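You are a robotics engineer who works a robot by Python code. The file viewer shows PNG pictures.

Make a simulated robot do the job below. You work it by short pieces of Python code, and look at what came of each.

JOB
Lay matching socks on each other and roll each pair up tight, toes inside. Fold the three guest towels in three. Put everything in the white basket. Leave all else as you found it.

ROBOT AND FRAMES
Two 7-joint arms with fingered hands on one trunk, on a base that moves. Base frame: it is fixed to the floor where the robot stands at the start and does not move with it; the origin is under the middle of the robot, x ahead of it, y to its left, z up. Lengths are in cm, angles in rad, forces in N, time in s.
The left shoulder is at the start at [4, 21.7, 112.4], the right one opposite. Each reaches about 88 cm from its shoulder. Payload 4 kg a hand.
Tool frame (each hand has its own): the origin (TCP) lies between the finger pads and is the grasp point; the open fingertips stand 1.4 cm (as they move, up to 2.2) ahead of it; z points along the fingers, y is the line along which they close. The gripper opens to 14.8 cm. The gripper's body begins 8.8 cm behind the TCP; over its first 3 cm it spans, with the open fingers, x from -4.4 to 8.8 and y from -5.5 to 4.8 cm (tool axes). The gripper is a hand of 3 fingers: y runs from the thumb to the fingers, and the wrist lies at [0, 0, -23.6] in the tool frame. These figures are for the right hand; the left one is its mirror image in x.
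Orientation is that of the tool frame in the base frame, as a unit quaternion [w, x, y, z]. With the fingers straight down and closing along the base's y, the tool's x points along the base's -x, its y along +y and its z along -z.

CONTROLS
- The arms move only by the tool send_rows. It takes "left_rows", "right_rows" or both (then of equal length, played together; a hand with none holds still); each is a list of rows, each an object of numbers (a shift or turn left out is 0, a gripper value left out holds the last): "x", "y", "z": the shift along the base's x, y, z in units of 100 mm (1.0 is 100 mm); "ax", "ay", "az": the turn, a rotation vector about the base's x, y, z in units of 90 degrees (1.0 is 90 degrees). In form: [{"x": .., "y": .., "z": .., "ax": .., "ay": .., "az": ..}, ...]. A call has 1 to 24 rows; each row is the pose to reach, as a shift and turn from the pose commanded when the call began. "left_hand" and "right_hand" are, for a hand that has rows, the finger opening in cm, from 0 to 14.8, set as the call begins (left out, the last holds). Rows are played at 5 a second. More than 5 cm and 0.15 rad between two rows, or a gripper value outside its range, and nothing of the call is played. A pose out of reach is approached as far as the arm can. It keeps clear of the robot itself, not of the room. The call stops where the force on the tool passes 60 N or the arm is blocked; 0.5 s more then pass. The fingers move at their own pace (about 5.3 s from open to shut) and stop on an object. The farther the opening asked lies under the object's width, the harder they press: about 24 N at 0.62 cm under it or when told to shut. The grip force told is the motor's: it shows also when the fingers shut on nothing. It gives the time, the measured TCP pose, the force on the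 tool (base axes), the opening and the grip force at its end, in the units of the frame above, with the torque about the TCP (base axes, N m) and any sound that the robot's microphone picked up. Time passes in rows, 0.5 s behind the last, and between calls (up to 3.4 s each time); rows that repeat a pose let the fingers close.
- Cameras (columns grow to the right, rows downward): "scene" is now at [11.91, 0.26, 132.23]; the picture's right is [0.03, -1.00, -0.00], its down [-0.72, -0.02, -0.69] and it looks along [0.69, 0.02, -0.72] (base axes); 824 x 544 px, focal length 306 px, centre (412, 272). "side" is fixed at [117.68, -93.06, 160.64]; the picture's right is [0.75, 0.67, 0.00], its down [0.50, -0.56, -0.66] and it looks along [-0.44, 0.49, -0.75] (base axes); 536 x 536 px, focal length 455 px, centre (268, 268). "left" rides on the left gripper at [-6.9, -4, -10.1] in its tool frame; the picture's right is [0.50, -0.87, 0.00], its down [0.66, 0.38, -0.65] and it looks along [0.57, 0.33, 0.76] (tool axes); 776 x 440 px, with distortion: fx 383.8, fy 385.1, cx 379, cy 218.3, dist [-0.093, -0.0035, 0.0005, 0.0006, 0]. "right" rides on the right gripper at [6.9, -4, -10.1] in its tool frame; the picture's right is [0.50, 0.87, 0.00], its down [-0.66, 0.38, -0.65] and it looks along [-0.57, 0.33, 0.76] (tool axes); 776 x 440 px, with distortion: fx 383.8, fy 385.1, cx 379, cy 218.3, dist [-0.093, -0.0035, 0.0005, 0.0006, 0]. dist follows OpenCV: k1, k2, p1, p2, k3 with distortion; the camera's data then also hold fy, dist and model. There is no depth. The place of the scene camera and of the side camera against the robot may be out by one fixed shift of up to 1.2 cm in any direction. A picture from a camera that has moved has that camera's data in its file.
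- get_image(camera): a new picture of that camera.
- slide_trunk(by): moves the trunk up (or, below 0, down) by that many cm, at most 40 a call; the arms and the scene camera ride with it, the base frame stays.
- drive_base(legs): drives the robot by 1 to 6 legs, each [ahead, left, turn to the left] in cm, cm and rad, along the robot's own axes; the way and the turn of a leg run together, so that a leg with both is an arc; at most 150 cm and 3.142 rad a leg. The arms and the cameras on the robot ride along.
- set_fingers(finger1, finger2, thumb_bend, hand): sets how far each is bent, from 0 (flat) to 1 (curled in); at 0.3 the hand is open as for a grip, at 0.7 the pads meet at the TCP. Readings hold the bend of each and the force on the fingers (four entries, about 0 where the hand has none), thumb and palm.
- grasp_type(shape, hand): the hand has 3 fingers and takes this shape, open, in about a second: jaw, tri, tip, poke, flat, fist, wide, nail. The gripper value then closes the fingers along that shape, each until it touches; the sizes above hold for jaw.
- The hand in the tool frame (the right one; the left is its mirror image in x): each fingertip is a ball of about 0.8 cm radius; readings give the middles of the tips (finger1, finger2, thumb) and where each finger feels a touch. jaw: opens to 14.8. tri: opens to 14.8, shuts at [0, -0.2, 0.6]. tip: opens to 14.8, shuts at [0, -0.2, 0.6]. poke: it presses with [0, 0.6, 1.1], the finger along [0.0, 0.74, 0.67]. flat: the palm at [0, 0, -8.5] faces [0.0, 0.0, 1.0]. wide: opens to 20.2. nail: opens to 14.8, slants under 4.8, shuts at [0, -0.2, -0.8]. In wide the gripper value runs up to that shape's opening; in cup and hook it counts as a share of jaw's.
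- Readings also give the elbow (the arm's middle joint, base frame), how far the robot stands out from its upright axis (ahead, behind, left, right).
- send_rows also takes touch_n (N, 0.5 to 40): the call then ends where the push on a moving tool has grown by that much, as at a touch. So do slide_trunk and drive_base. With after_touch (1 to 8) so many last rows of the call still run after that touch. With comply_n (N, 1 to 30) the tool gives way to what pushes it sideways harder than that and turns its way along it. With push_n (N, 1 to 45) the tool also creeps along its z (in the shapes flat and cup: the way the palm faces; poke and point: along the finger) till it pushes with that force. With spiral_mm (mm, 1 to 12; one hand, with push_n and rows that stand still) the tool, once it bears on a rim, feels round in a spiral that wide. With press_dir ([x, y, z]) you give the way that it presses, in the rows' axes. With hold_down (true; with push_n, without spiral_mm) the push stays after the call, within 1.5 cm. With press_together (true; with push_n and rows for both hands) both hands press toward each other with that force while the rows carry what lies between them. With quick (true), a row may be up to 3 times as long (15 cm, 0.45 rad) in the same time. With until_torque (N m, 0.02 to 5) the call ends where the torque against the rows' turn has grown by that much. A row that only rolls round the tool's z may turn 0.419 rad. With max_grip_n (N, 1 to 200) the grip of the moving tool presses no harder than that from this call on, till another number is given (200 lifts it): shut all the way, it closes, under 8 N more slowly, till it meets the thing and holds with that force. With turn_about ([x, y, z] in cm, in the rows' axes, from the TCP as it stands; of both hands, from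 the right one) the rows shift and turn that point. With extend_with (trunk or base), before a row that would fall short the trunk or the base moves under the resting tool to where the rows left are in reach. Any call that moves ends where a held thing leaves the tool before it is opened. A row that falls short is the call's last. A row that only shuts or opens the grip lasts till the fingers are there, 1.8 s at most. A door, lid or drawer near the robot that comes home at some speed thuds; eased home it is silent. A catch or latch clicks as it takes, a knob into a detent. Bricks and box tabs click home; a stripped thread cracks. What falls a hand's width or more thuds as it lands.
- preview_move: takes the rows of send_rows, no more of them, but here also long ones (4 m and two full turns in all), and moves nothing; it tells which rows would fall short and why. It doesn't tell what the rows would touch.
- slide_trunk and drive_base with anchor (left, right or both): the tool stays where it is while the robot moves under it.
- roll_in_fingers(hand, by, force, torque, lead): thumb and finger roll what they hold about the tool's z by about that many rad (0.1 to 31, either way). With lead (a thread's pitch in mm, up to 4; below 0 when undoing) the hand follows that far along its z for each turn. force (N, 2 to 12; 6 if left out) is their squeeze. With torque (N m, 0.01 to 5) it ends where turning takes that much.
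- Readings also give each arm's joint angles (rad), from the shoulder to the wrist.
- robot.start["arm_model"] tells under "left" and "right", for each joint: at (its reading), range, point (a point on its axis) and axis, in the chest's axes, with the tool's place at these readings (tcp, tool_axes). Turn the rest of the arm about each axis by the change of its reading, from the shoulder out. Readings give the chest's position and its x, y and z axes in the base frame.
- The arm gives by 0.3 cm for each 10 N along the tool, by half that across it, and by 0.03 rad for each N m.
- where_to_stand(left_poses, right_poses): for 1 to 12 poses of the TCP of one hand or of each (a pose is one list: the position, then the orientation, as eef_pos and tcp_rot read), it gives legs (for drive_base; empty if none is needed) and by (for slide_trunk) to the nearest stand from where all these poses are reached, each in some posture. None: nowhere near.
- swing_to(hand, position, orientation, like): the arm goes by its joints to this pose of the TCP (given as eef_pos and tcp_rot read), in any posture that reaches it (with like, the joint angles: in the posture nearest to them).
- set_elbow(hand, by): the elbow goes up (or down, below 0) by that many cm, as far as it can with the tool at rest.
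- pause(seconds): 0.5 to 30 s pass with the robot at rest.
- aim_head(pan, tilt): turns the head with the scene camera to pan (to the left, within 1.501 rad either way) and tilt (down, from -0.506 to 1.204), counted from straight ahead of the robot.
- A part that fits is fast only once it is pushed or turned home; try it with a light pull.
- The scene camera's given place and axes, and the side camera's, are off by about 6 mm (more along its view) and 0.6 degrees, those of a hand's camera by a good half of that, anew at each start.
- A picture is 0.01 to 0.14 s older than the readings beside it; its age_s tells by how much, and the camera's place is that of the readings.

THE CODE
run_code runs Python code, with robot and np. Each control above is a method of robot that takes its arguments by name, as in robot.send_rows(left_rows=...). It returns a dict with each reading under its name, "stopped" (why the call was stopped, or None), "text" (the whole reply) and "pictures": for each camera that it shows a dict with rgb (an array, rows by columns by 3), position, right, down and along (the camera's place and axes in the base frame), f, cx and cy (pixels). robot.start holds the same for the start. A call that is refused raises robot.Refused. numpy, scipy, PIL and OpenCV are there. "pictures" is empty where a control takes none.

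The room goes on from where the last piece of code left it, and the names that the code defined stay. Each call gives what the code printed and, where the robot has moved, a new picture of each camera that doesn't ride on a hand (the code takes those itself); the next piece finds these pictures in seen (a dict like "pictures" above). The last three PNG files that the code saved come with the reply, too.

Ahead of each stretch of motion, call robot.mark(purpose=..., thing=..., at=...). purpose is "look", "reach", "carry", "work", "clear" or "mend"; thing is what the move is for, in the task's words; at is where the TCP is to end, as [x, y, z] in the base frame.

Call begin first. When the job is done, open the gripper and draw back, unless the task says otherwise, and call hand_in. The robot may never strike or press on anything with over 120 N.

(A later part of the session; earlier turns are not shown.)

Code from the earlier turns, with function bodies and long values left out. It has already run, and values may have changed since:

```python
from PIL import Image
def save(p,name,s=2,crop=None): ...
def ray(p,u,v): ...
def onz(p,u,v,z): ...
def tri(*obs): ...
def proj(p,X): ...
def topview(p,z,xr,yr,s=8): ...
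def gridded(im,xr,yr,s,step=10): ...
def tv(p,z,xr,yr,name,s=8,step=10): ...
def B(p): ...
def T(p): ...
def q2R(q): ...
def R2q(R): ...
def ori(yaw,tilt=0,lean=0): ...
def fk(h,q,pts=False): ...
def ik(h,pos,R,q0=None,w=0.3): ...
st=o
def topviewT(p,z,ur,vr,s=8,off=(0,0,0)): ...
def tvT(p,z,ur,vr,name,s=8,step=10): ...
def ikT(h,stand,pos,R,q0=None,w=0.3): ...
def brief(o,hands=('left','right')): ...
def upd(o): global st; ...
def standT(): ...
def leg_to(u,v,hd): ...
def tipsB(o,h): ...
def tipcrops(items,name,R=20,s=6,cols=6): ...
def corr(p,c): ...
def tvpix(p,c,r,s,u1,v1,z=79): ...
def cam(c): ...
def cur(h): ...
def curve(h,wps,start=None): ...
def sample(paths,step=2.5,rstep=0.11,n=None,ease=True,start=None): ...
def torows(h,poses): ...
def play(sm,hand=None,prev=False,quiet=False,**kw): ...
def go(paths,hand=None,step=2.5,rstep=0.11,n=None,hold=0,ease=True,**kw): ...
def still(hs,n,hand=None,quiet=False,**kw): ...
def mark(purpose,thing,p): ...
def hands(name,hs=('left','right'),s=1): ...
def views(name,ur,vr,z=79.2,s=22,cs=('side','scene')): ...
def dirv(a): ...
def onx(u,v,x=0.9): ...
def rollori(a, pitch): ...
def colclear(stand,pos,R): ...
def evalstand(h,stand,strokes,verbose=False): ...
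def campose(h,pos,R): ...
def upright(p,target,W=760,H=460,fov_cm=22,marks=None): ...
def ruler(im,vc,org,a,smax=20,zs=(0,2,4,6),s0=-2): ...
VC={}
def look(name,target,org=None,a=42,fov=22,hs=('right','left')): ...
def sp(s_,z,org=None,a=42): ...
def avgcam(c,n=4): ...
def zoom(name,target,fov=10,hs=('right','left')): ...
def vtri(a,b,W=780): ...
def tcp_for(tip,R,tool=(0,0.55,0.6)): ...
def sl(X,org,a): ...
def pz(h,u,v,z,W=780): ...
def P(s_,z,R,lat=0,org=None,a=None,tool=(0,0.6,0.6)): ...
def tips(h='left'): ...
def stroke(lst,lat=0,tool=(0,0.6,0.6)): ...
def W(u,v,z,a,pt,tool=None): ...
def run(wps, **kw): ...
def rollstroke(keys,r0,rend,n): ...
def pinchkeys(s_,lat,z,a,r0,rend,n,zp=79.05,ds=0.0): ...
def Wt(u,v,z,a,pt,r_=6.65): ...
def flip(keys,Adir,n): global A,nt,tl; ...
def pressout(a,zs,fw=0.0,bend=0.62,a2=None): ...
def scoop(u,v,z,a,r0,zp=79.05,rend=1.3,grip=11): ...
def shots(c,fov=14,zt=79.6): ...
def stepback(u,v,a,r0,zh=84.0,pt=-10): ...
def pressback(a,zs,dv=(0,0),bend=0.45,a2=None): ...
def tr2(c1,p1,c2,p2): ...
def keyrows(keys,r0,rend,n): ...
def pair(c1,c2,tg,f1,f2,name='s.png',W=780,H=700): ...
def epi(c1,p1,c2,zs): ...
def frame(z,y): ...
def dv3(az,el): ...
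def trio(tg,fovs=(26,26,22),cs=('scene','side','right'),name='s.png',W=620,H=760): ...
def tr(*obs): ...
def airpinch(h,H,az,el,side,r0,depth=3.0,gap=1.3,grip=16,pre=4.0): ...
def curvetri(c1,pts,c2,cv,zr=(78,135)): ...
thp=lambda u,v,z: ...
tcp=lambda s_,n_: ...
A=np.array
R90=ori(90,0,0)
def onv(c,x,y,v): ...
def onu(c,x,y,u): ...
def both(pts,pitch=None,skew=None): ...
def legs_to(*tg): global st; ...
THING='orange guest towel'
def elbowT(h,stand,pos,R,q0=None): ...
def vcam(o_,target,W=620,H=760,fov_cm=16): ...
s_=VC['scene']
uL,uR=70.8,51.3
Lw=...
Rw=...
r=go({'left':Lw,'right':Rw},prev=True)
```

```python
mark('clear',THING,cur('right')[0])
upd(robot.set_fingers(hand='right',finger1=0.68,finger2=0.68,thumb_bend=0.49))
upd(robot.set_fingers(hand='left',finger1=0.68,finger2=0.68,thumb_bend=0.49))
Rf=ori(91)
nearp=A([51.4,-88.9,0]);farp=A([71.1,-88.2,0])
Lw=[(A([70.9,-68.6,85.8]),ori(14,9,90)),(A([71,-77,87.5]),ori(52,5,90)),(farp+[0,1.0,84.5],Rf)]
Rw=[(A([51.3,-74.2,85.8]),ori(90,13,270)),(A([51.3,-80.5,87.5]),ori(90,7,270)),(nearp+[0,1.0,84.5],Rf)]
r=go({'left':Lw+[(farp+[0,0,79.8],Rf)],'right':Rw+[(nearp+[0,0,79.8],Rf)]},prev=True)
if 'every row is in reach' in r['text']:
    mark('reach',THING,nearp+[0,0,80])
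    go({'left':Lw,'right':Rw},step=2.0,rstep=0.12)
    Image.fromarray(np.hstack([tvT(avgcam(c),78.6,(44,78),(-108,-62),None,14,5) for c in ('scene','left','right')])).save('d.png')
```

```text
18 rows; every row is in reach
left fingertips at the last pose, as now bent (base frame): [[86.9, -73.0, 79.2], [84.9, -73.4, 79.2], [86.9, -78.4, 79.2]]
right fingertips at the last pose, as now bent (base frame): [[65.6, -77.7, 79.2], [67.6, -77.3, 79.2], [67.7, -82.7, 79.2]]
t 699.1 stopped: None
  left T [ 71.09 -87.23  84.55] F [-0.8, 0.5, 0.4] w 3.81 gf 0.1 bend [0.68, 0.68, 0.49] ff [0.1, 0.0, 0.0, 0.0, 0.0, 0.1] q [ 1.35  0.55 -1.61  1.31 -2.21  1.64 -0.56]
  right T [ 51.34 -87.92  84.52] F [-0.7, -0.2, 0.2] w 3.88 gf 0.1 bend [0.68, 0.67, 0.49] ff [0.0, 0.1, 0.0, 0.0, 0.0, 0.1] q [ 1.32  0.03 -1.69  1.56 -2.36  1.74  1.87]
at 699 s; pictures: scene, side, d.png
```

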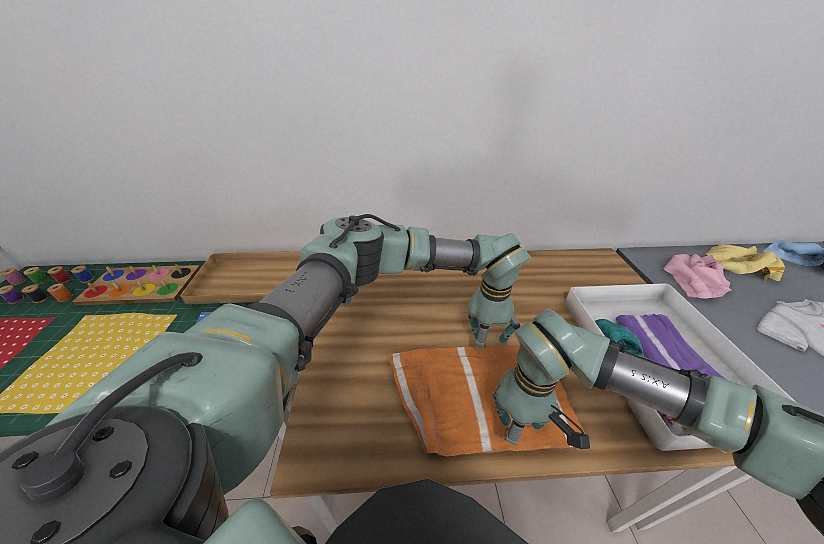

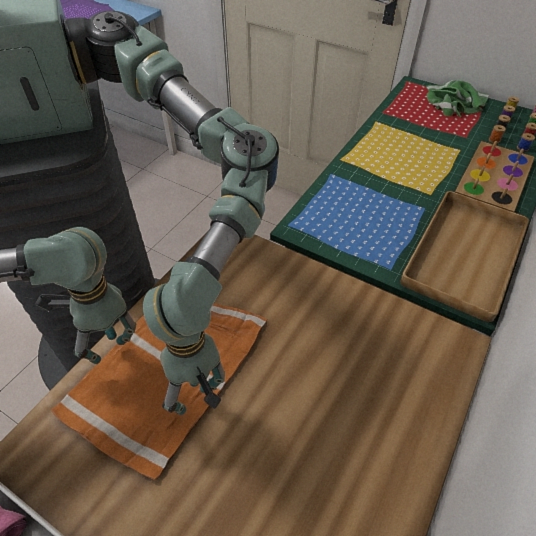

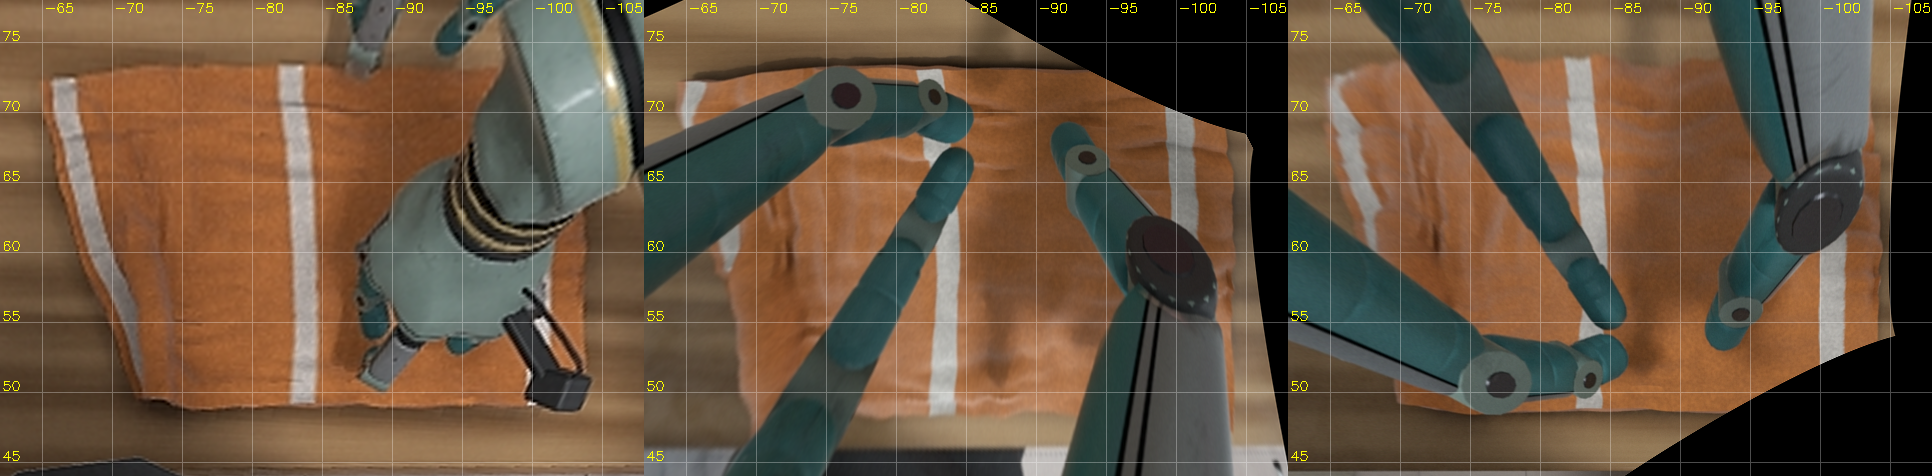

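```python
Rf=ori(92)
nearp=A([51.0,-89.5,0]);farp=A([71.0,-88.7,0])
mark('reach',THING,nearp+[0,0,80])
go({'left':[(farp+[0,0.2,81.8],Rf),(farp+[0,0,79.85],Rf)],'right':[(nearp+[0,0.2,81.8],Rf),(nearp+[0,0,79.85],Rf)]},step=0.9)
mark('work',THING,cur('right')[0])
still(('left','right'),14,hand={'left':0,'right':0},push_n=7,max_grip_n=16)
pl=cur('left')[0];pr=cur('right')[0];print(np.linalg.norm(pl-pr))
zoom('z.png',(61,-90,79),fov=30)
save(avgcam('left'),'a.png',1);save(avgcam('right'),'b.png',1)
```

```text
t 701.1 stopped: None
  left T [ 71.04 -88.69  79.88] F [-0.6, 0.3, 1.2] w 3.81 gf 0.1 bend [0.68, 0.68, 0.49] ff [0.1, 0.0, 0.0, 0.0, 0.0, 0.0] q [ 1.27  0.47 -1.61  1.17 -2.22  1.56 -0.56]
  right T [ 51.06 -89.5   79.89] F [-1.4, -0.6, 1.5] w 3.88 gf 0.0 bend [0.68, 0.68, 0.49] ff [0.0, 0.1, 0.0, 0.0, 0.1, 0.0] q [ 1.25  0.04 -1.73  1.48 -2.39  1.66  1.84]
t 704.1 stopped: None
  left T [ 71.01 -88.77  79.9 ] F [0.5, 0.1, 5.4] w 0.1 gf 16.1 bend [0.7, 0.71, 0.66] ff [0.0, 0.0, 0.1, 0.0, 0.0, 0.0] q [ 1.26  0.47 -1.61  1.17 -2.22  1.55 -0.56]
  right T [ 51.08 -89.45  79.85] F [-1.3, -0.3, 6.3] w 0.1 gf 16.2 bend [0.7, 0.71, 0.66] ff [0.1, 0.0, 0.1, 0.1, 0.0, 0.1] q [ 1.25  0.04 -1.72  1.48 -2.39  1.66  1.84]
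19.93708855374826
at 704 s; pictures: scene, side, z.png, a.png, b.png
```

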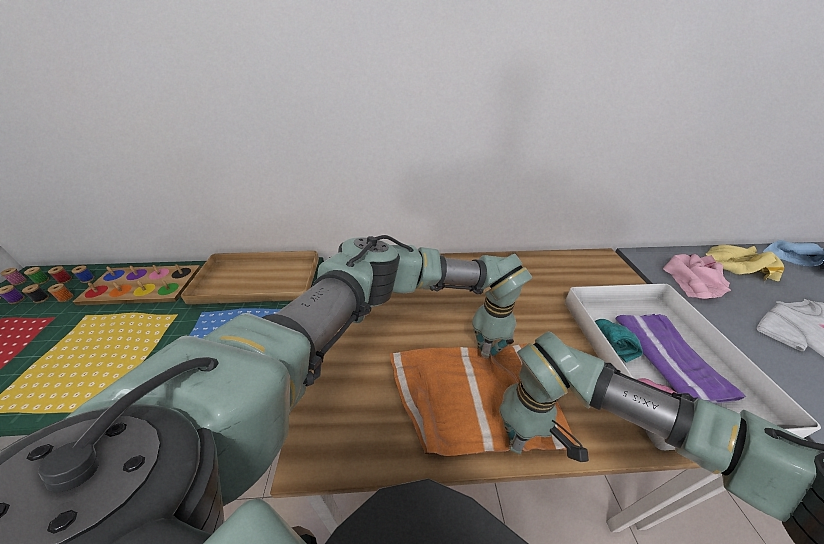

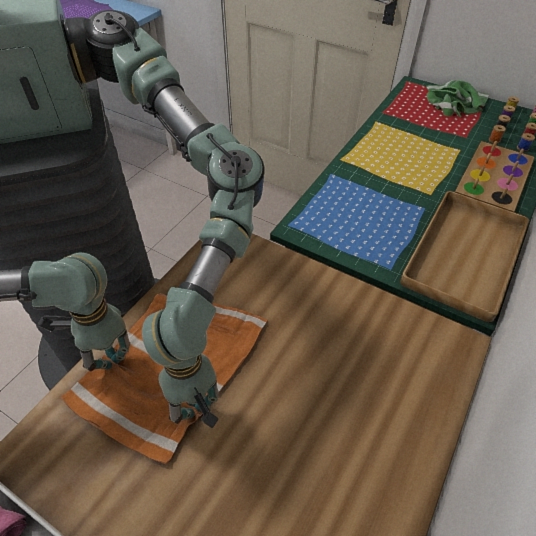

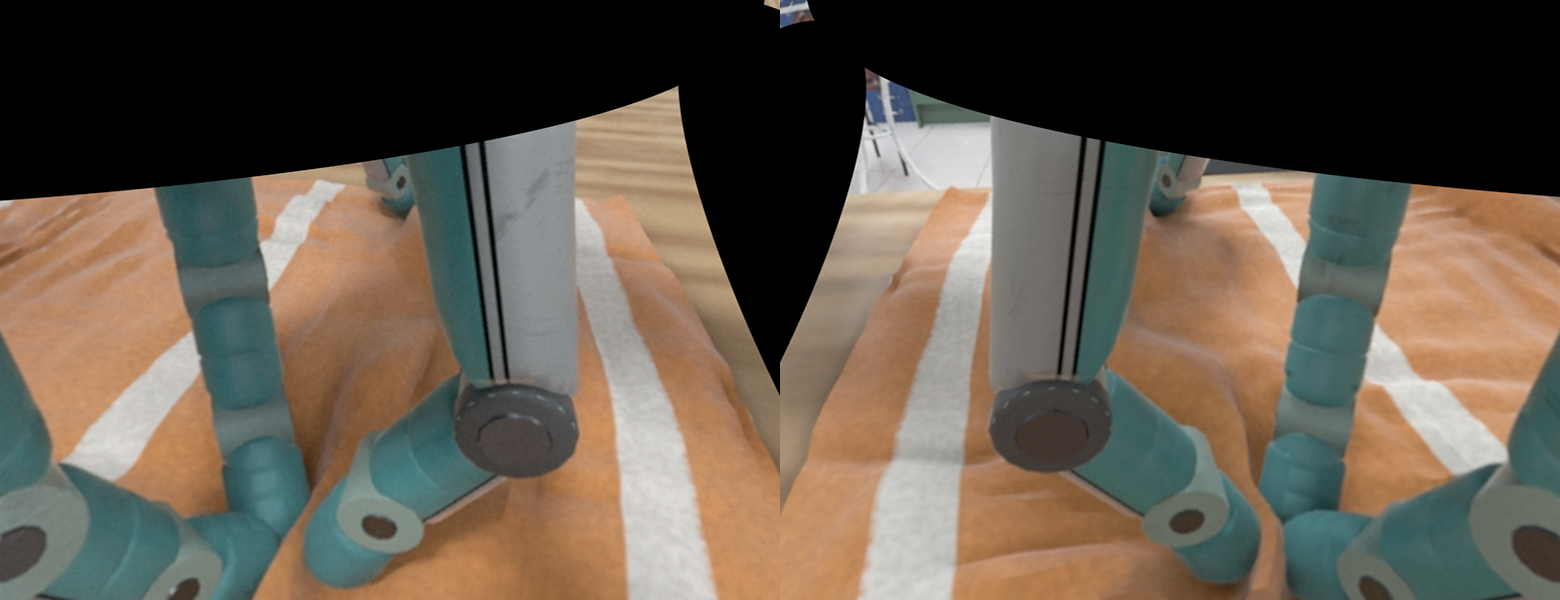

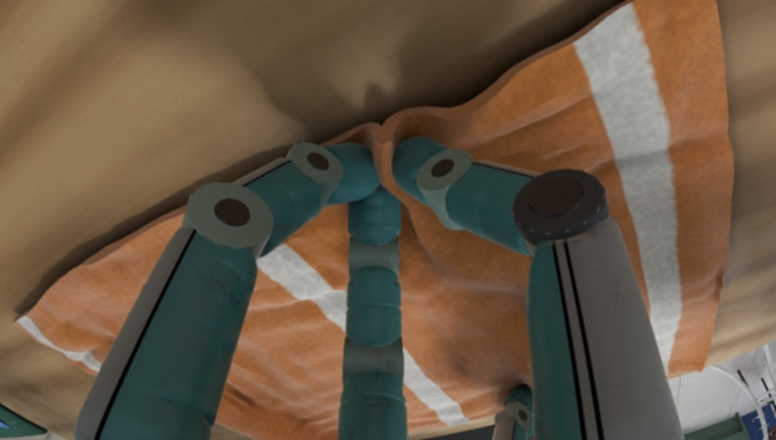

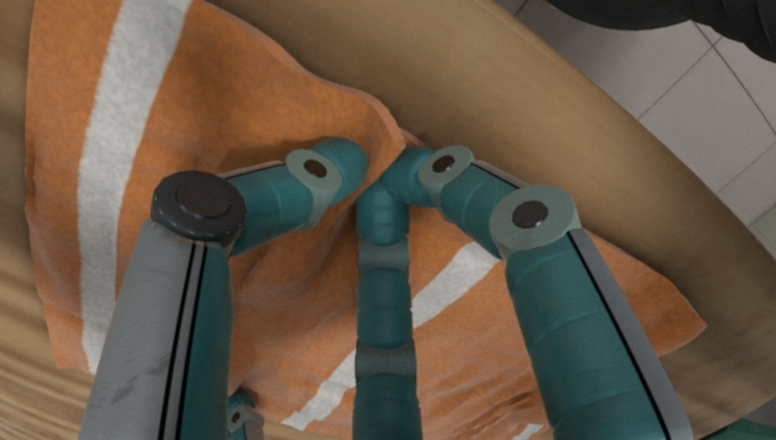

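```python
Lw=[(A([71.3,-88.8,86.]),ori(92)),(A([73.8,-88.5,100.]),ori(91)),(A([76.5,-88,112.5]),R90)]
Rw=[(A([51.3,-89.4,86.]),ori(92)),(A([53.7,-88.8,100.]),ori(91)),(A([56.4,-88,112.5]),R90)]
r=go({'left':Lw,'right':Rw},prev=True)
if 'every row is in reach' in r['text']:
    mark('work',THING,Rw[-1][0])
    go({'left':Lw,'right':Rw},step=2.0)
    trio((66,-88,100),(44,44,40))
```

```text
15 rows; every row is in reach
left fingertips at the last pose, as now bent (base frame): [[91.9, -72.2, 111.5], [90.9, -72.5, 111.5], [91.5, -74.1, 111.6]]
right fingertips at the last pose, as now bent (base frame): [[70.8, -76.2, 111.5], [71.8, -76.3, 111.5], [71.8, -77.9, 111.5]]
t 708.6 stopped: None
  left T [ 76.55 -87.99 112.26] F [-0.2, 0.2, -0.9] w 0.07 gf 16.1 bend [0.7, 0.71, 0.66] ff [0.0, 0.0, 0.1, 0.0, 0.0, 0.0] q [ 1.89  0.46 -1.76  0.99 -2.02  2.09 -1.06]
  right T [ 56.39 -88.06 112.19] F [-0.9, -0.2, -0.4] w 0.1 gf 16.0 bend [0.7, 0.71, 0.66] ff [0.1, 0.0, 0.0, 0.1, 0.0, 0.0] q [ 1.86 -0.08 -1.51  1.28 -2.    2.06  1.55]
at 709 s; pictures: scene, side, s.png
```

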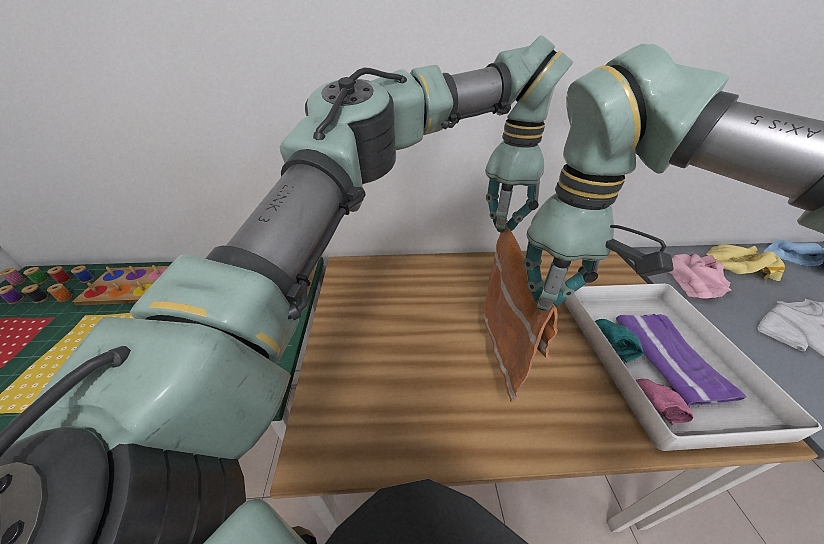

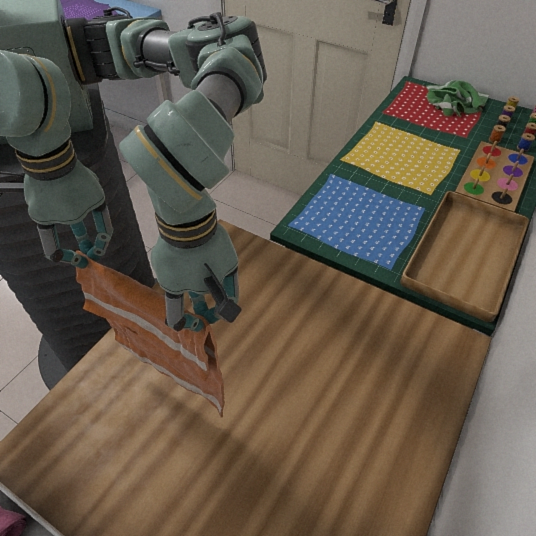

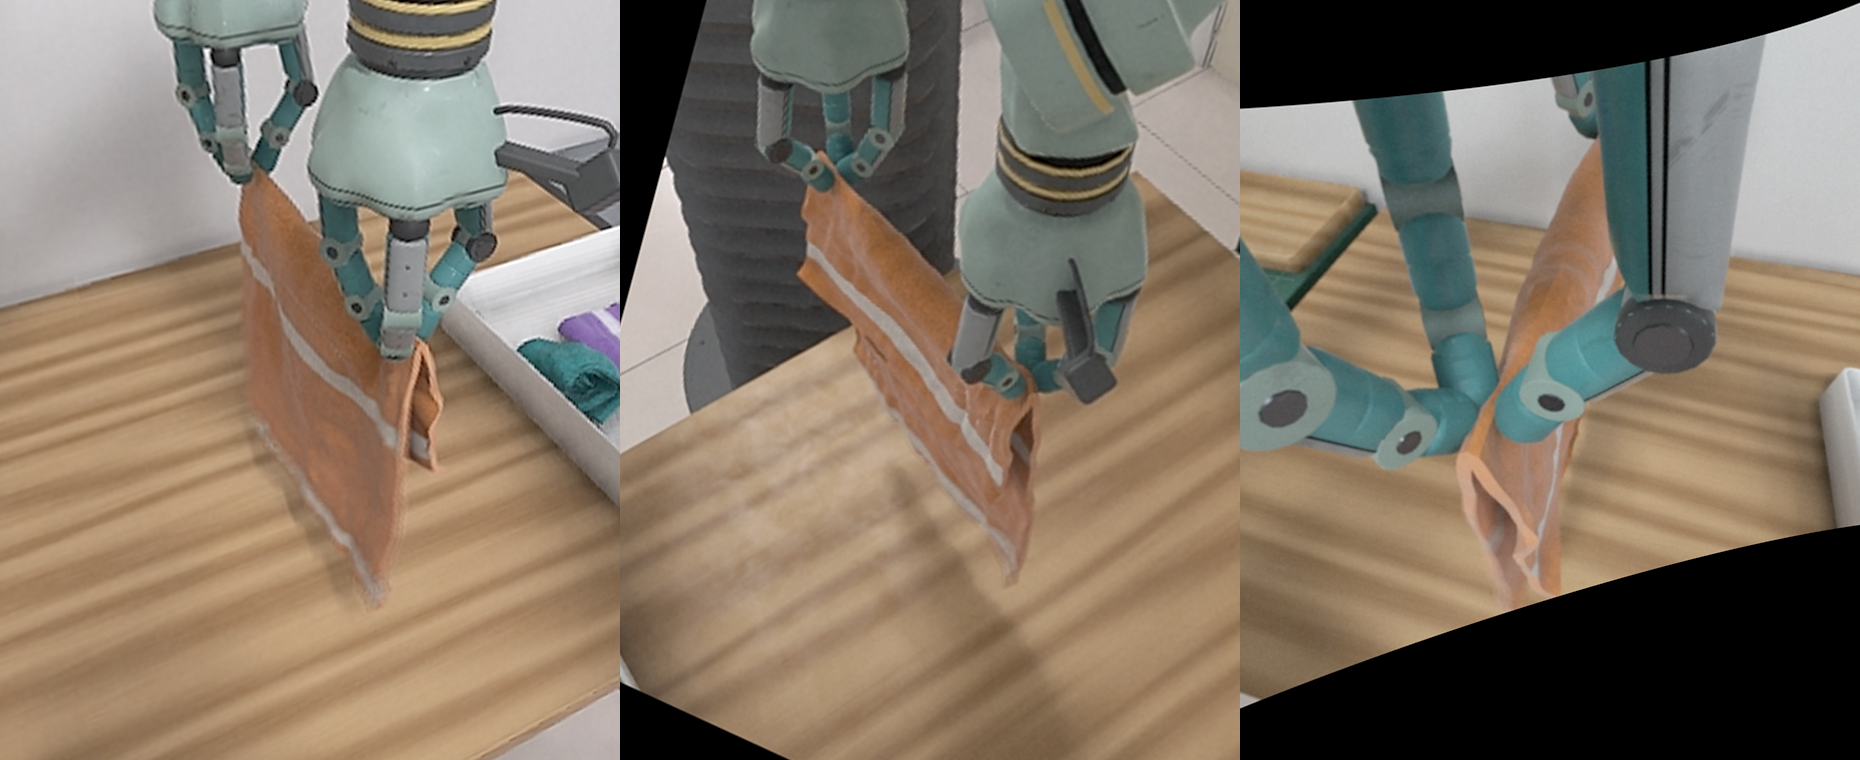

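```python
trio((66,-88,100),(44,44,40))
sc=avgcam('scene')
Image.fromarray(np.hstack([tvT(sc,z,(40,92),(-152,-110),None,14,5) for z in (79.8,84.5)])).save('c.png')
```

```text
at 711 s; pictures: s.png, c.png
```

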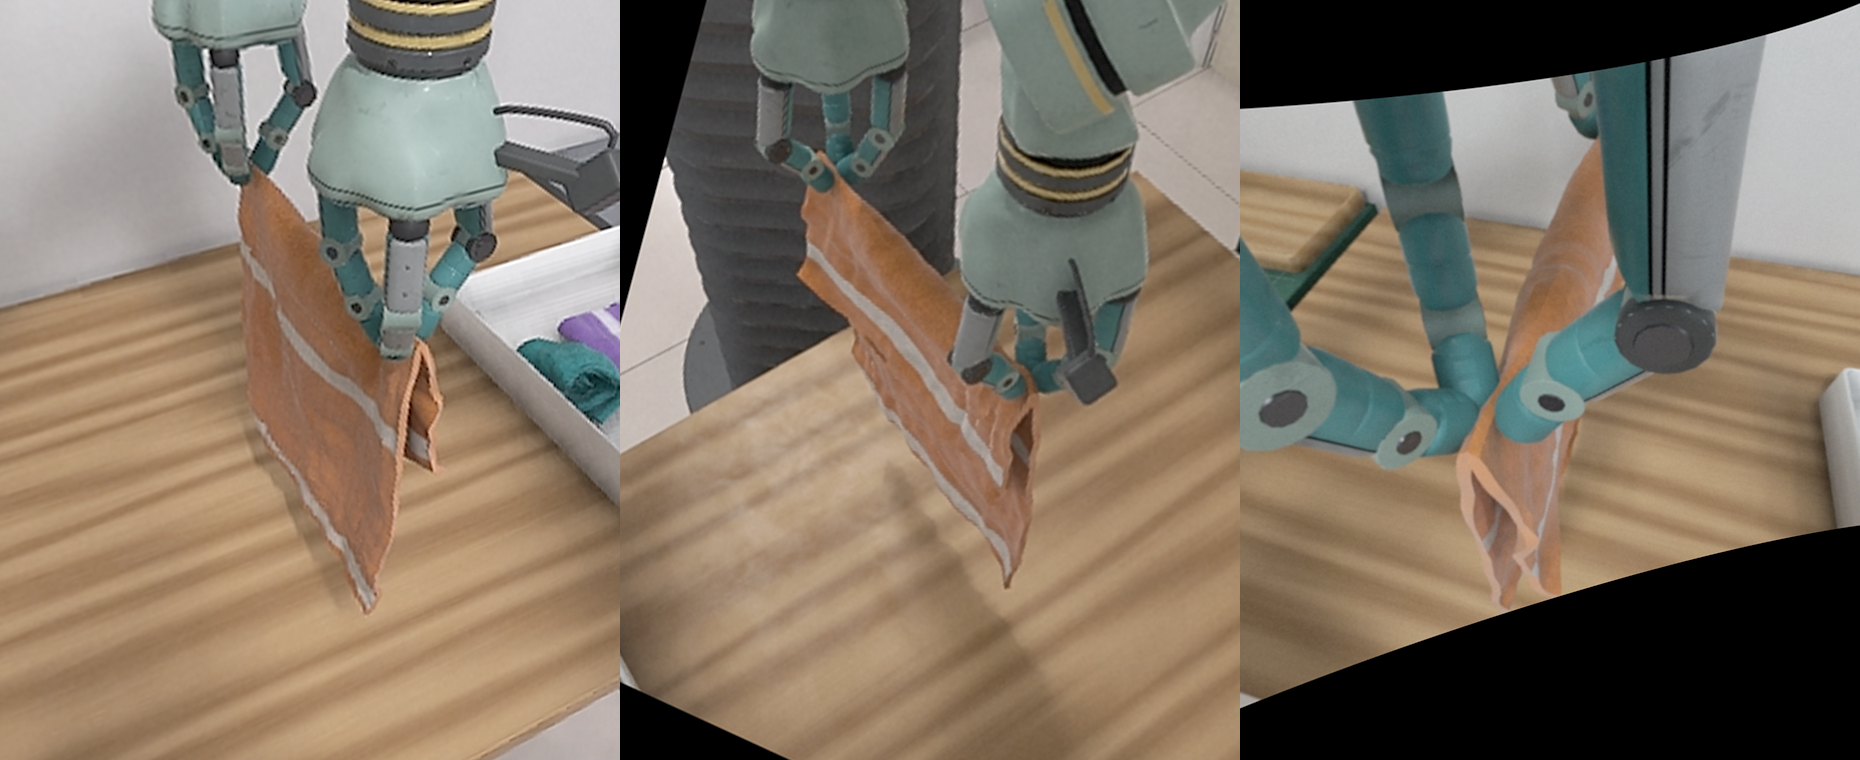

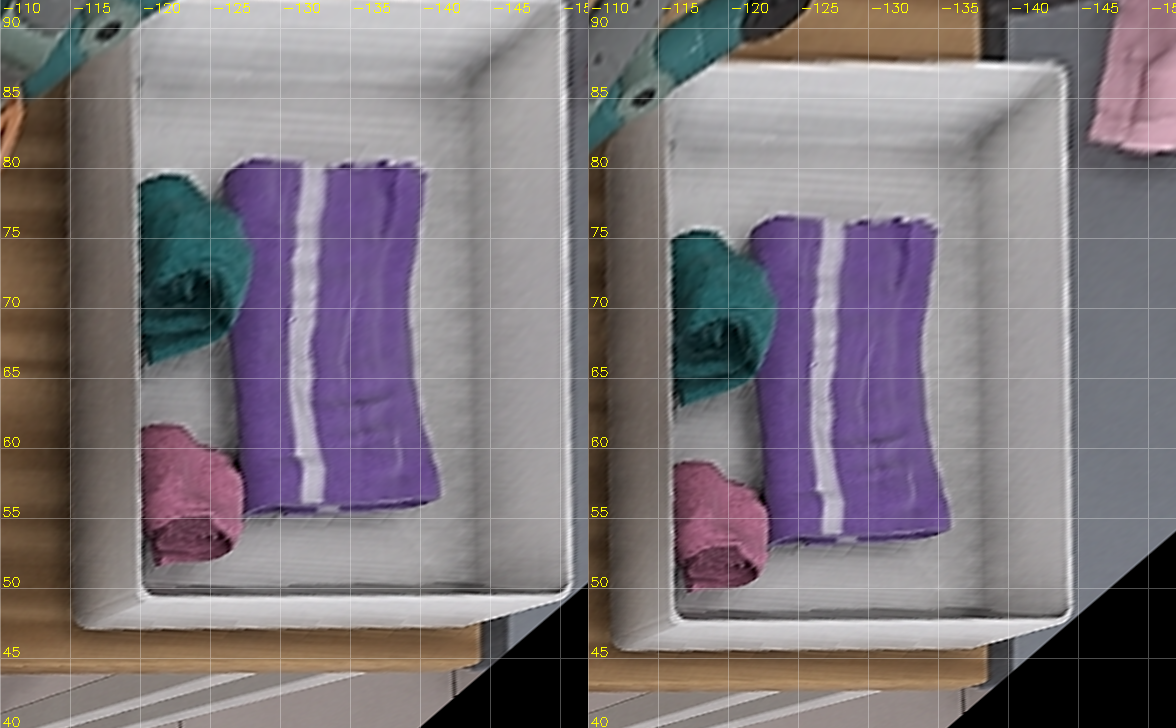

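```python
print('near bottom',tr(('scene',368,612),('right',1505-1240,606)))
print('P1 near',tr(('scene',441,470),('right',1556-1240,597)))
print([onu(VC['scene'],257,424,u) for u in (78,79)],[onu(VC['scene'],242,252,u) for u in (78,79)],onu(VC['scene'],396,445,54.2))
mark('carry',THING,(57.2,-141,112.2))
upd(robot.drive_base(legs=legs_to((14.3,-119.0,-39.6))));brief(st);print(standT())
sc=avgcam('scene')
Image.fromarray(np.hstack([tvT(sc,z,(40,92),(-152,-110),None,16,5) for z in (79.8,84.5)])).save('c.png')
```

```text
near bottom (array([ 54.96, -87.29,  85.97]), array([0.14, 0.14]))
P1 near (array([ 53.81, -91.27, 100.97]), array([0.34, 0.34]))
[array([ 78. , -88.6,  83.9]), array([ 79. , -89. ,  82.8])] [array([ 78. , -88.2, 103.4]), array([ 79. , -88.6, 102.6])] [ 54.2 -87.5 105. ]
t 714.7 stopped: None
  left T [  76.53 -139.4   112.16] F [-0.7, 0.9, -0.5] w 0.07 gf 15.7 bend [0.7, 0.71, 0.66] ff [0.1, 0.0, 0.1, 0.0, 0.1, 0.0] q [ 1.89  0.46 -1.76  0.99 -2.02  2.09 -1.06]
  right T [  56.37 -139.65  112.18] F [-0.5, -0.8, -0.7] w 0.1 gf 16.1 bend [0.7, 0.71, 0.66] ff [0.0, 0.0, 0.0, 0.1, 0.0, 0.0] q [ 1.86 -0.08 -1.51  1.28 -2.    2.06  1.55]
(np.float64(13.05), np.float64(-118.08), np.float64(-39.71), 121.8)
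at 715 s; pictures: scene, side, c.png
```

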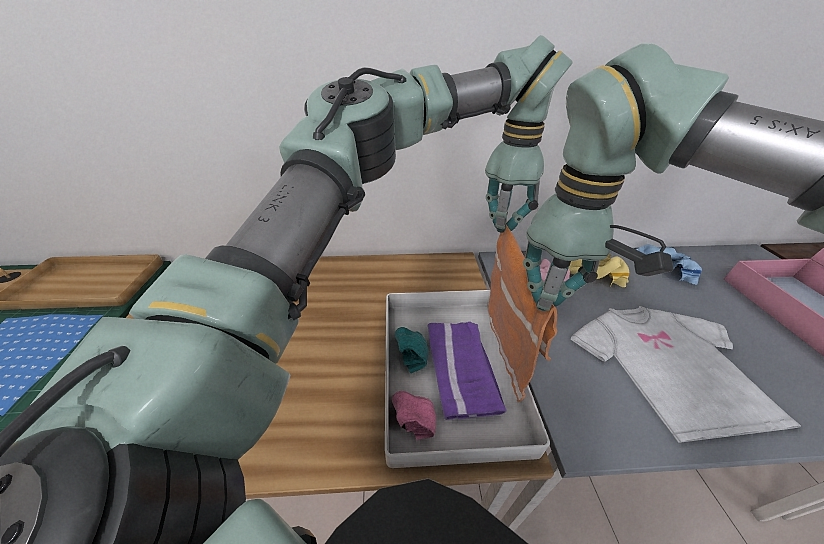

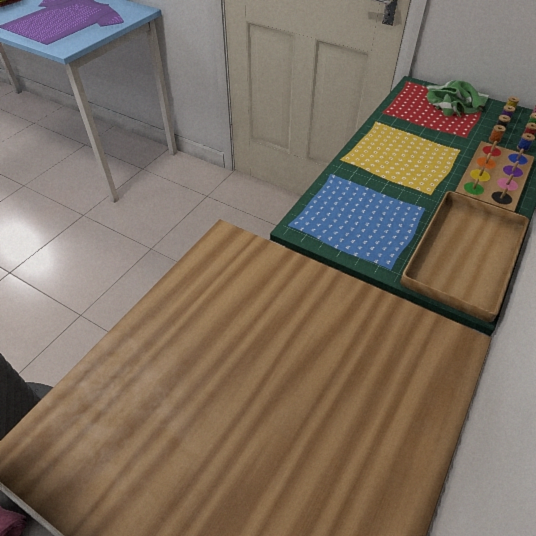

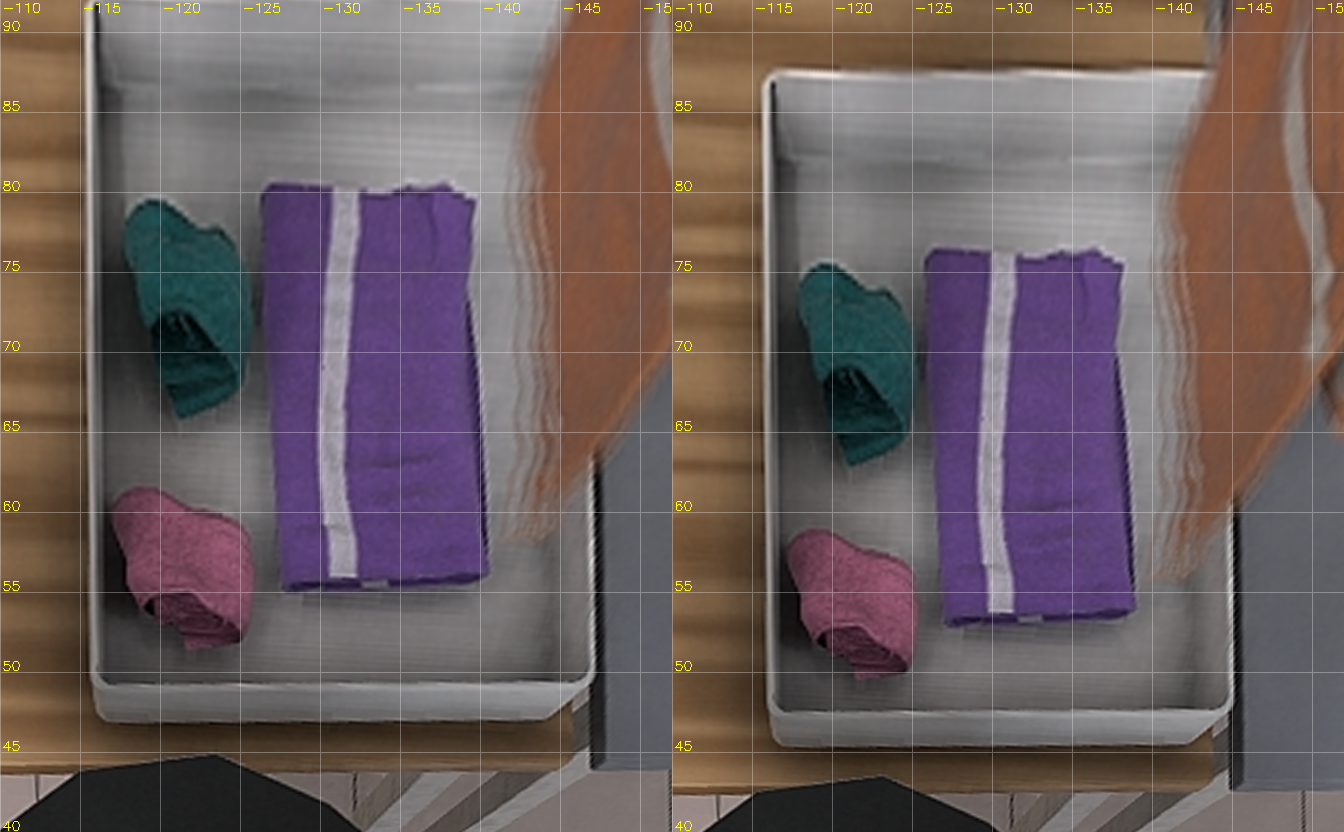

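```python
trio((66,-140,96),(40,40,40),cs=('scene','right','left'))
b,VC['L2']=upright(avgcam('left',4),(78,-141,98),W=900,H=700,fov_cm=16);Image.fromarray(b).save('b.png')
```

```text
at 720 s; pictures: s.png, b.png
```

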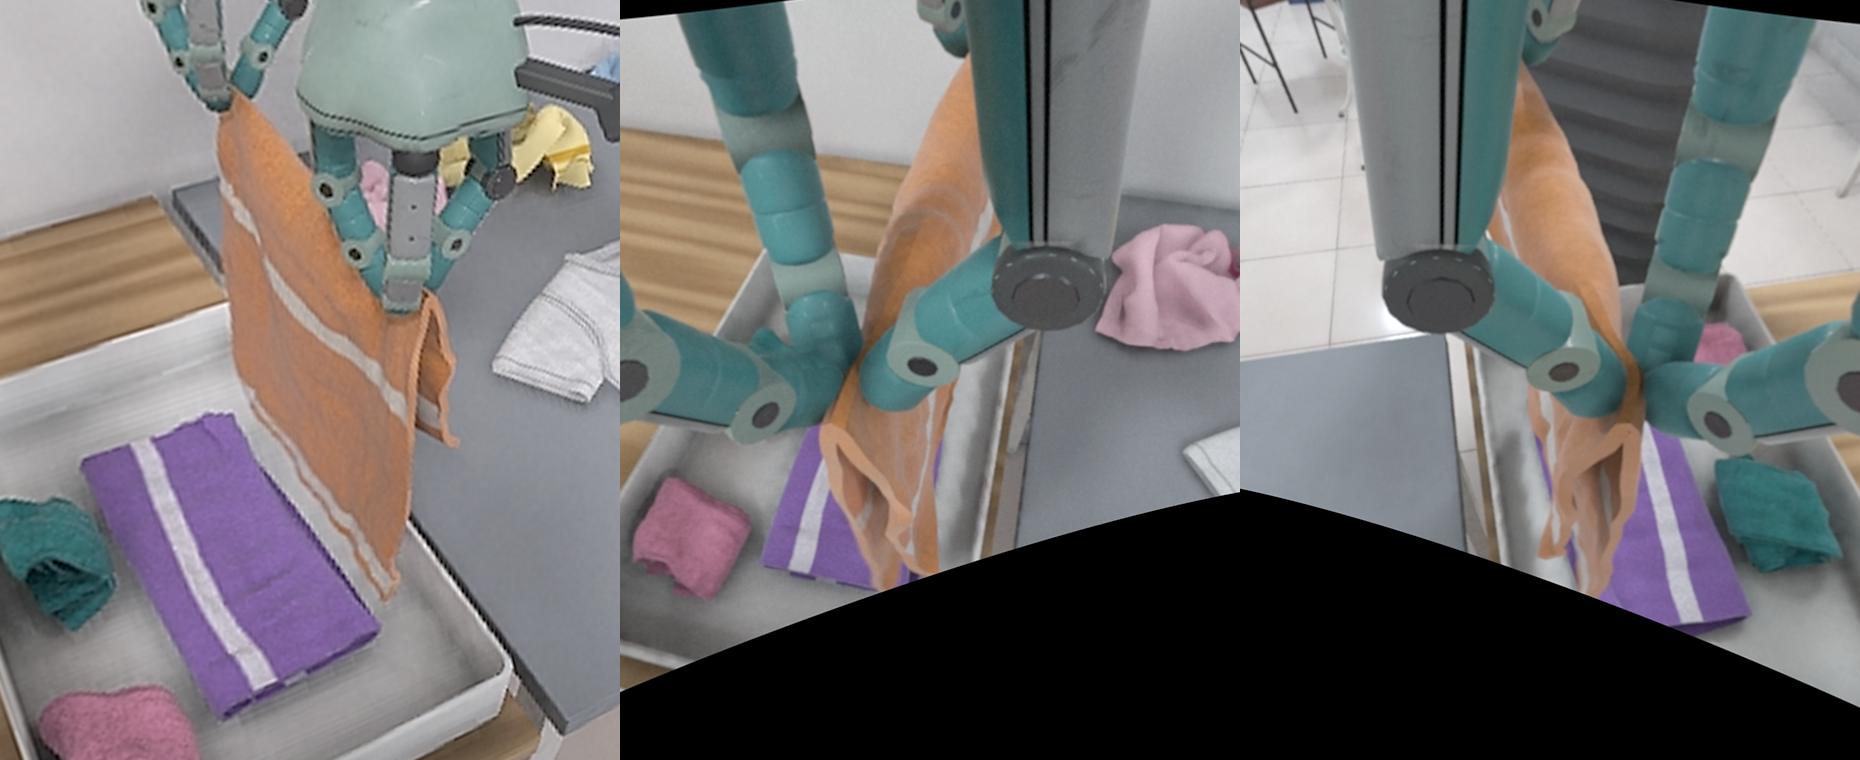

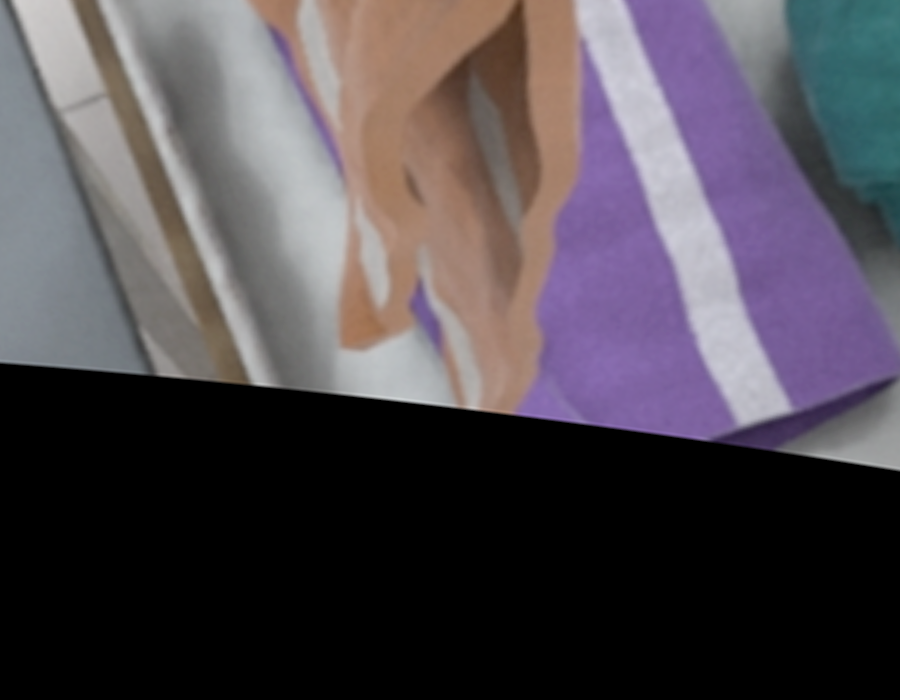

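```python
print('far mid',tr(('scene',222,188),('L2',535,225)))
print('near bottom',tr(('scene',385,600),('right',882-620,590)))
print('P1 near',tr(('scene',459,445),('right',936-620,572)))
print('near mid',tr(('scene',411,415),('right',845-620,512)))
for u in (77.5,78.3,79): print(u,'far bottom',onu(VC['scene'],243,385,u),onu(VC['scene'],250,405,u),'P1 far',onu(VC['L2'],342,347,u))
for v in (-139,-139.5,-140,-140.5): print(v,[onv(VC['scene'],x,y,v) for x,y in [(250,405),(292,462),(335,535),(385,600)]])
```

```text
far mid (array([  77.99, -139.69,  103.5 ]), array([0.02, 0.02]))
near bottom (array([  54.44, -139.31,   86.79]), array([0.06, 0.06]))
P1 near (array([  53.84, -142.98,  100.56]), array([0.13, 0.13]))
near mid (array([  54.15, -139.52,  104.63]), array([0.08, 0.08]))
77.5 far bottom [  77.5 -140.    84.9] [  77.5 -140.5   82.3] P1 far [  77.5 -142.8   99.2]
78.3 far bottom [  78.3 -140.3   84. ] [  78.3 -140.8   81.3] P1 far [  78.3 -142.8  102.4]
79 far bottom [  79.  -140.6   83.2] [  79.  -141.1   80.5] P1 far [  79.  -142.9  105.2]
-139 [array([  74. , -139. ,   86.4]), array([  66.8, -139. ,   87.3]), array([  60.4, -139. ,   86.5]), array([  53.9, -139. ,   87.7])]
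-139.5 [array([  75.2, -139.5,   85. ]), array([  67.9, -139.5,   85.9]), array([  61.3, -139.5,   85.1]), array([  54.6, -139.5,   86.4])]
-140 [array([  76.4, -140. ,   83.6]), array([  68.9, -140. ,   84.5]), array([  62.2, -140. ,   83.7]), array([  55.3, -140. ,   85. ])]
-140.5 [array([  77.6, -140.5,   82.1]), array([  69.9, -140.5,   83.1]), array([  63. , -140.5,   82.2]), array([  56. , -140.5,   83.6])]
at 720 s; pictures: none, as the robot has not moved
```

```python
un,uf=57.3,77.45
def both(pts,pitch=None,skew=None,dz=None):
    L=[];R_=[]
    for i,(v,z) in enumerate(pts):
        sk=0 if skew is None else skew[i];d=0 if dz is None else dz[i]
        R=rollori(270+np.degrees(sk/10.2),0 if pitch is None else pitch[i])
        L.append((A([uf,v+sk,z+d]),R));R_.append((A([un,v-sk,z-d]),R))
    return {'left':L,'right':R_}
P1=[(-141.3,109),(-141.8,106.3),(-140.8,105.5),(-138,105.4),(-135.3,105.2),(-132.5,103.8)]
P1b=[(-129.2,99.5),(-126.0,93.6)]
r=go(both(P1+P1b,None,[.5]*8,[.5]*8),prev=True)
if 'every row is in reach' in r['text']:
    mark('work',THING,(un,-132.5,103.8))
    go(both(P1,None,[.3,.5,.5,.5,.5,.5],[.3,.5,.5,.5,.5,.5]),step=0.85)
    trio((62,-139,84),(30,30,30),cs=('scene','right','left'))
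```

```text
14 rows; every row is in reach
left fingertips at the last pose, as now bent (base frame): [[99.6, -108.9, 93.4], [98.6, -109.2, 93.4], [99.3, -110.8, 93.5]]
right fingertips at the last pose, as now bent (base frame): [[78.6, -113.8, 92.4], [79.6, -113.8, 92.4], [79.7, -115.4, 92.4]]
t 724.8 stopped: None
  left T [  77.41 -131.88  104.31] F [-0.3, 0.1, -0.1] w 0.07 gf 16.1 bend [0.7, 0.71, 0.66] ff [0.1, 0.1, 0.0, 0.1, 0.0, 0.1] q [ 1.78  0.72 -1.73  1.33 -2.05  1.93 -0.85]
  right T [  57.29 -132.87  103.29] F [-0.6, -0.4, 0.1] w 0.1 gf 16.3 bend [0.7, 0.71, 0.66] ff [0.1, 0.0, 0.0, 0.0, 0.0, 0.0] q [ 1.7  -0.21 -1.56  1.32 -2.08  1.94  1.73]
at 726 s; pictures: scene, side, s.png
```

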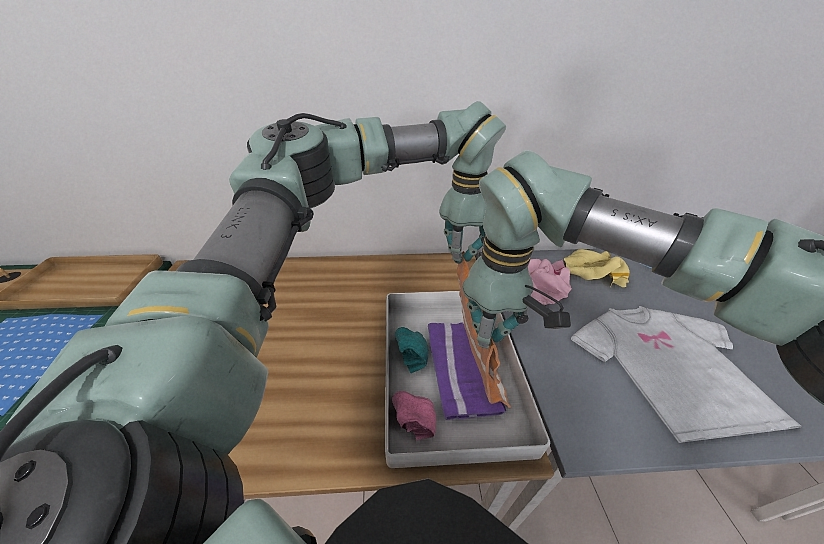

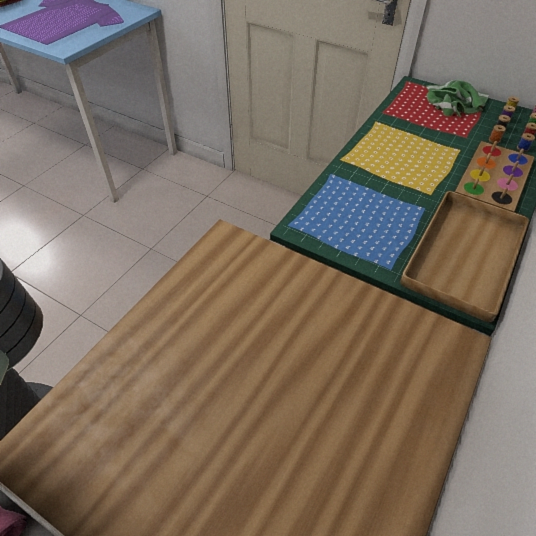

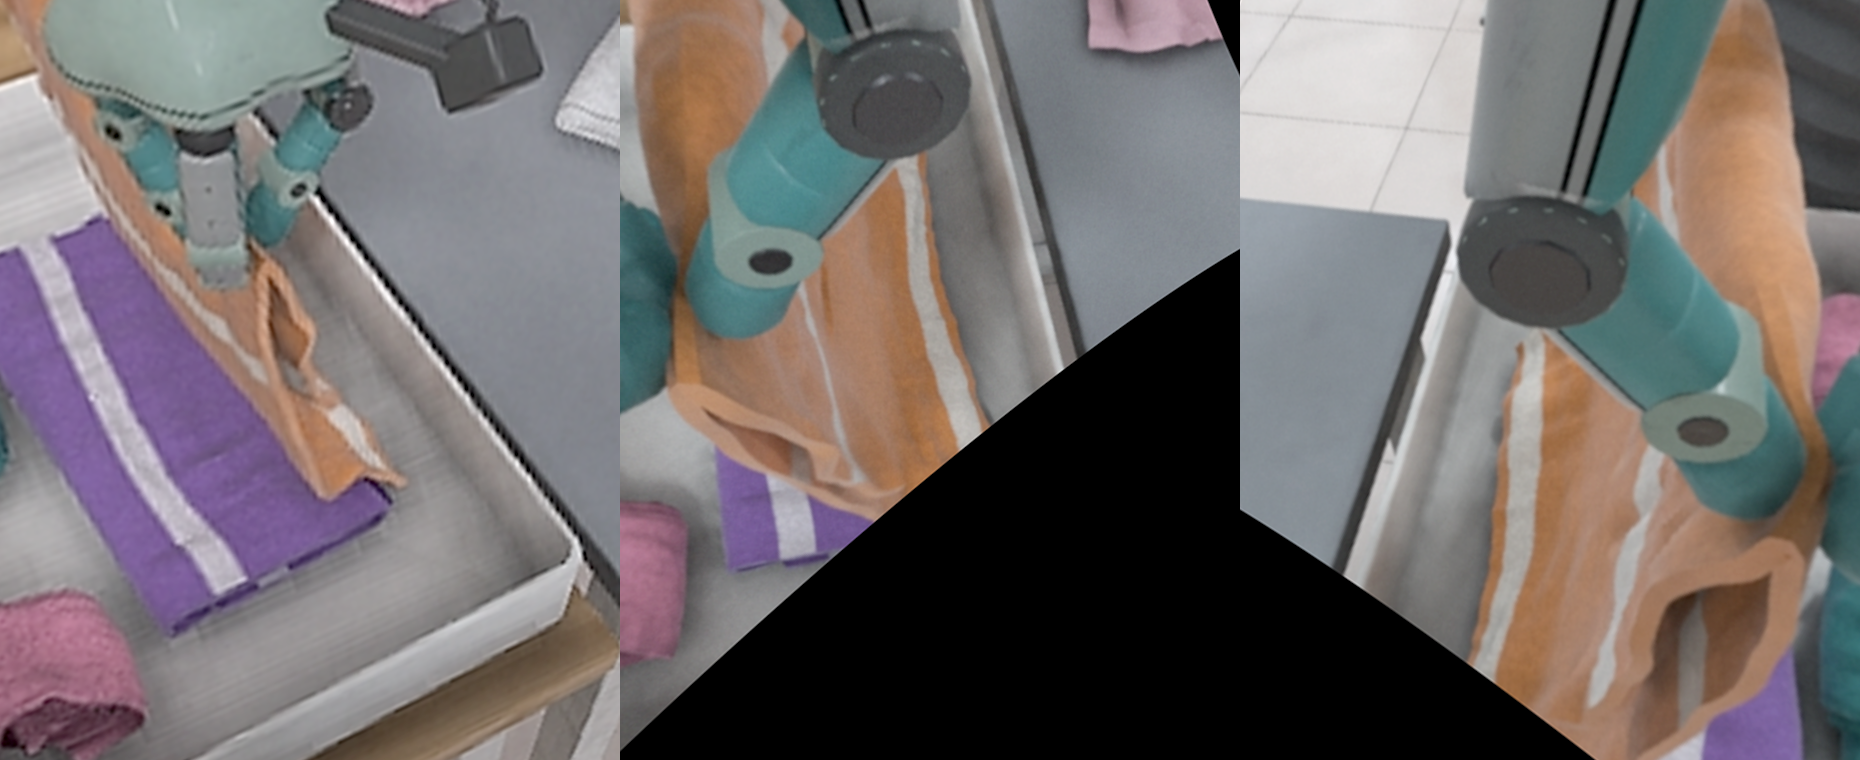

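```python
print(T(onz(VC['scene'],405,484,80)).round(1),T(onz(VC['right'],988-620,418,80)).round(1),T(onz(VC['right'],925-620,160,80)).round(1),T(onz(VC['left'],1472-1240,660,80)).round(1))
mark('work',THING,(un,-126.0,93))
go(both([(-129.8,101.8),(-127.3,97.5),(-125.6,93.0)],None,[.5]*3,[.5,.3,0]),step=1.1)
def ends(zc=83,vc=-127.5,fov=14,name='a.png'):
    a,VC['scene']=upright(avgcam('scene',10),(un-2,vc,zc),W=620,H=760,fov_cm=fov)
    b,VC['right']=upright(avgcam('right',6),(un-2,vc,zc),W=620,H=760,fov_cm=fov)
    c,VC['left']=upright(avgcam('left',6),(uf+2,vc,zc),W=620,H=760,fov_cm=fov)
    Image.fromarray(np.hstack([a,b,c])).save(name)
def tops(z,name='c.png'): Image.fromarray(np.hstack([tvT(avgcam(c),z,(48,84),(-147,-120),None,22,5) for c in ('scene','right','left')])).save(name)
ends(85);tops(80.7)
```

```text
[  56.7 -141.4   80. ] [  60.9 -142.    80. ] [  78.5 -141.2   80. ] [  74.5 -140.4   80. ]
t 728.9 stopped: None
  left T [  77.4  -125.07   93.04] F [0.4, 0.3, 0.3] w 0.07 gf 16.0 bend [0.7, 0.71, 0.66] ff [0.0, 0.0, 0.0, 0.0, 0.0, 0.1] q [ 1.56  0.9  -1.71  1.49 -2.08  1.7  -0.75]
  right T [  57.28 -126.09   93.03] F [-0.8, -0.2, -0.3] w 0.1 gf 16.0 bend [0.7, 0.71, 0.66] ff [0.1, 0.0, 0.0, 0.0, 0.0, 0.1] q [ 1.5  -0.36 -1.66  1.27 -2.19  1.8   1.89]
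at 729 s; pictures: scene, side, a.png, c.png
```

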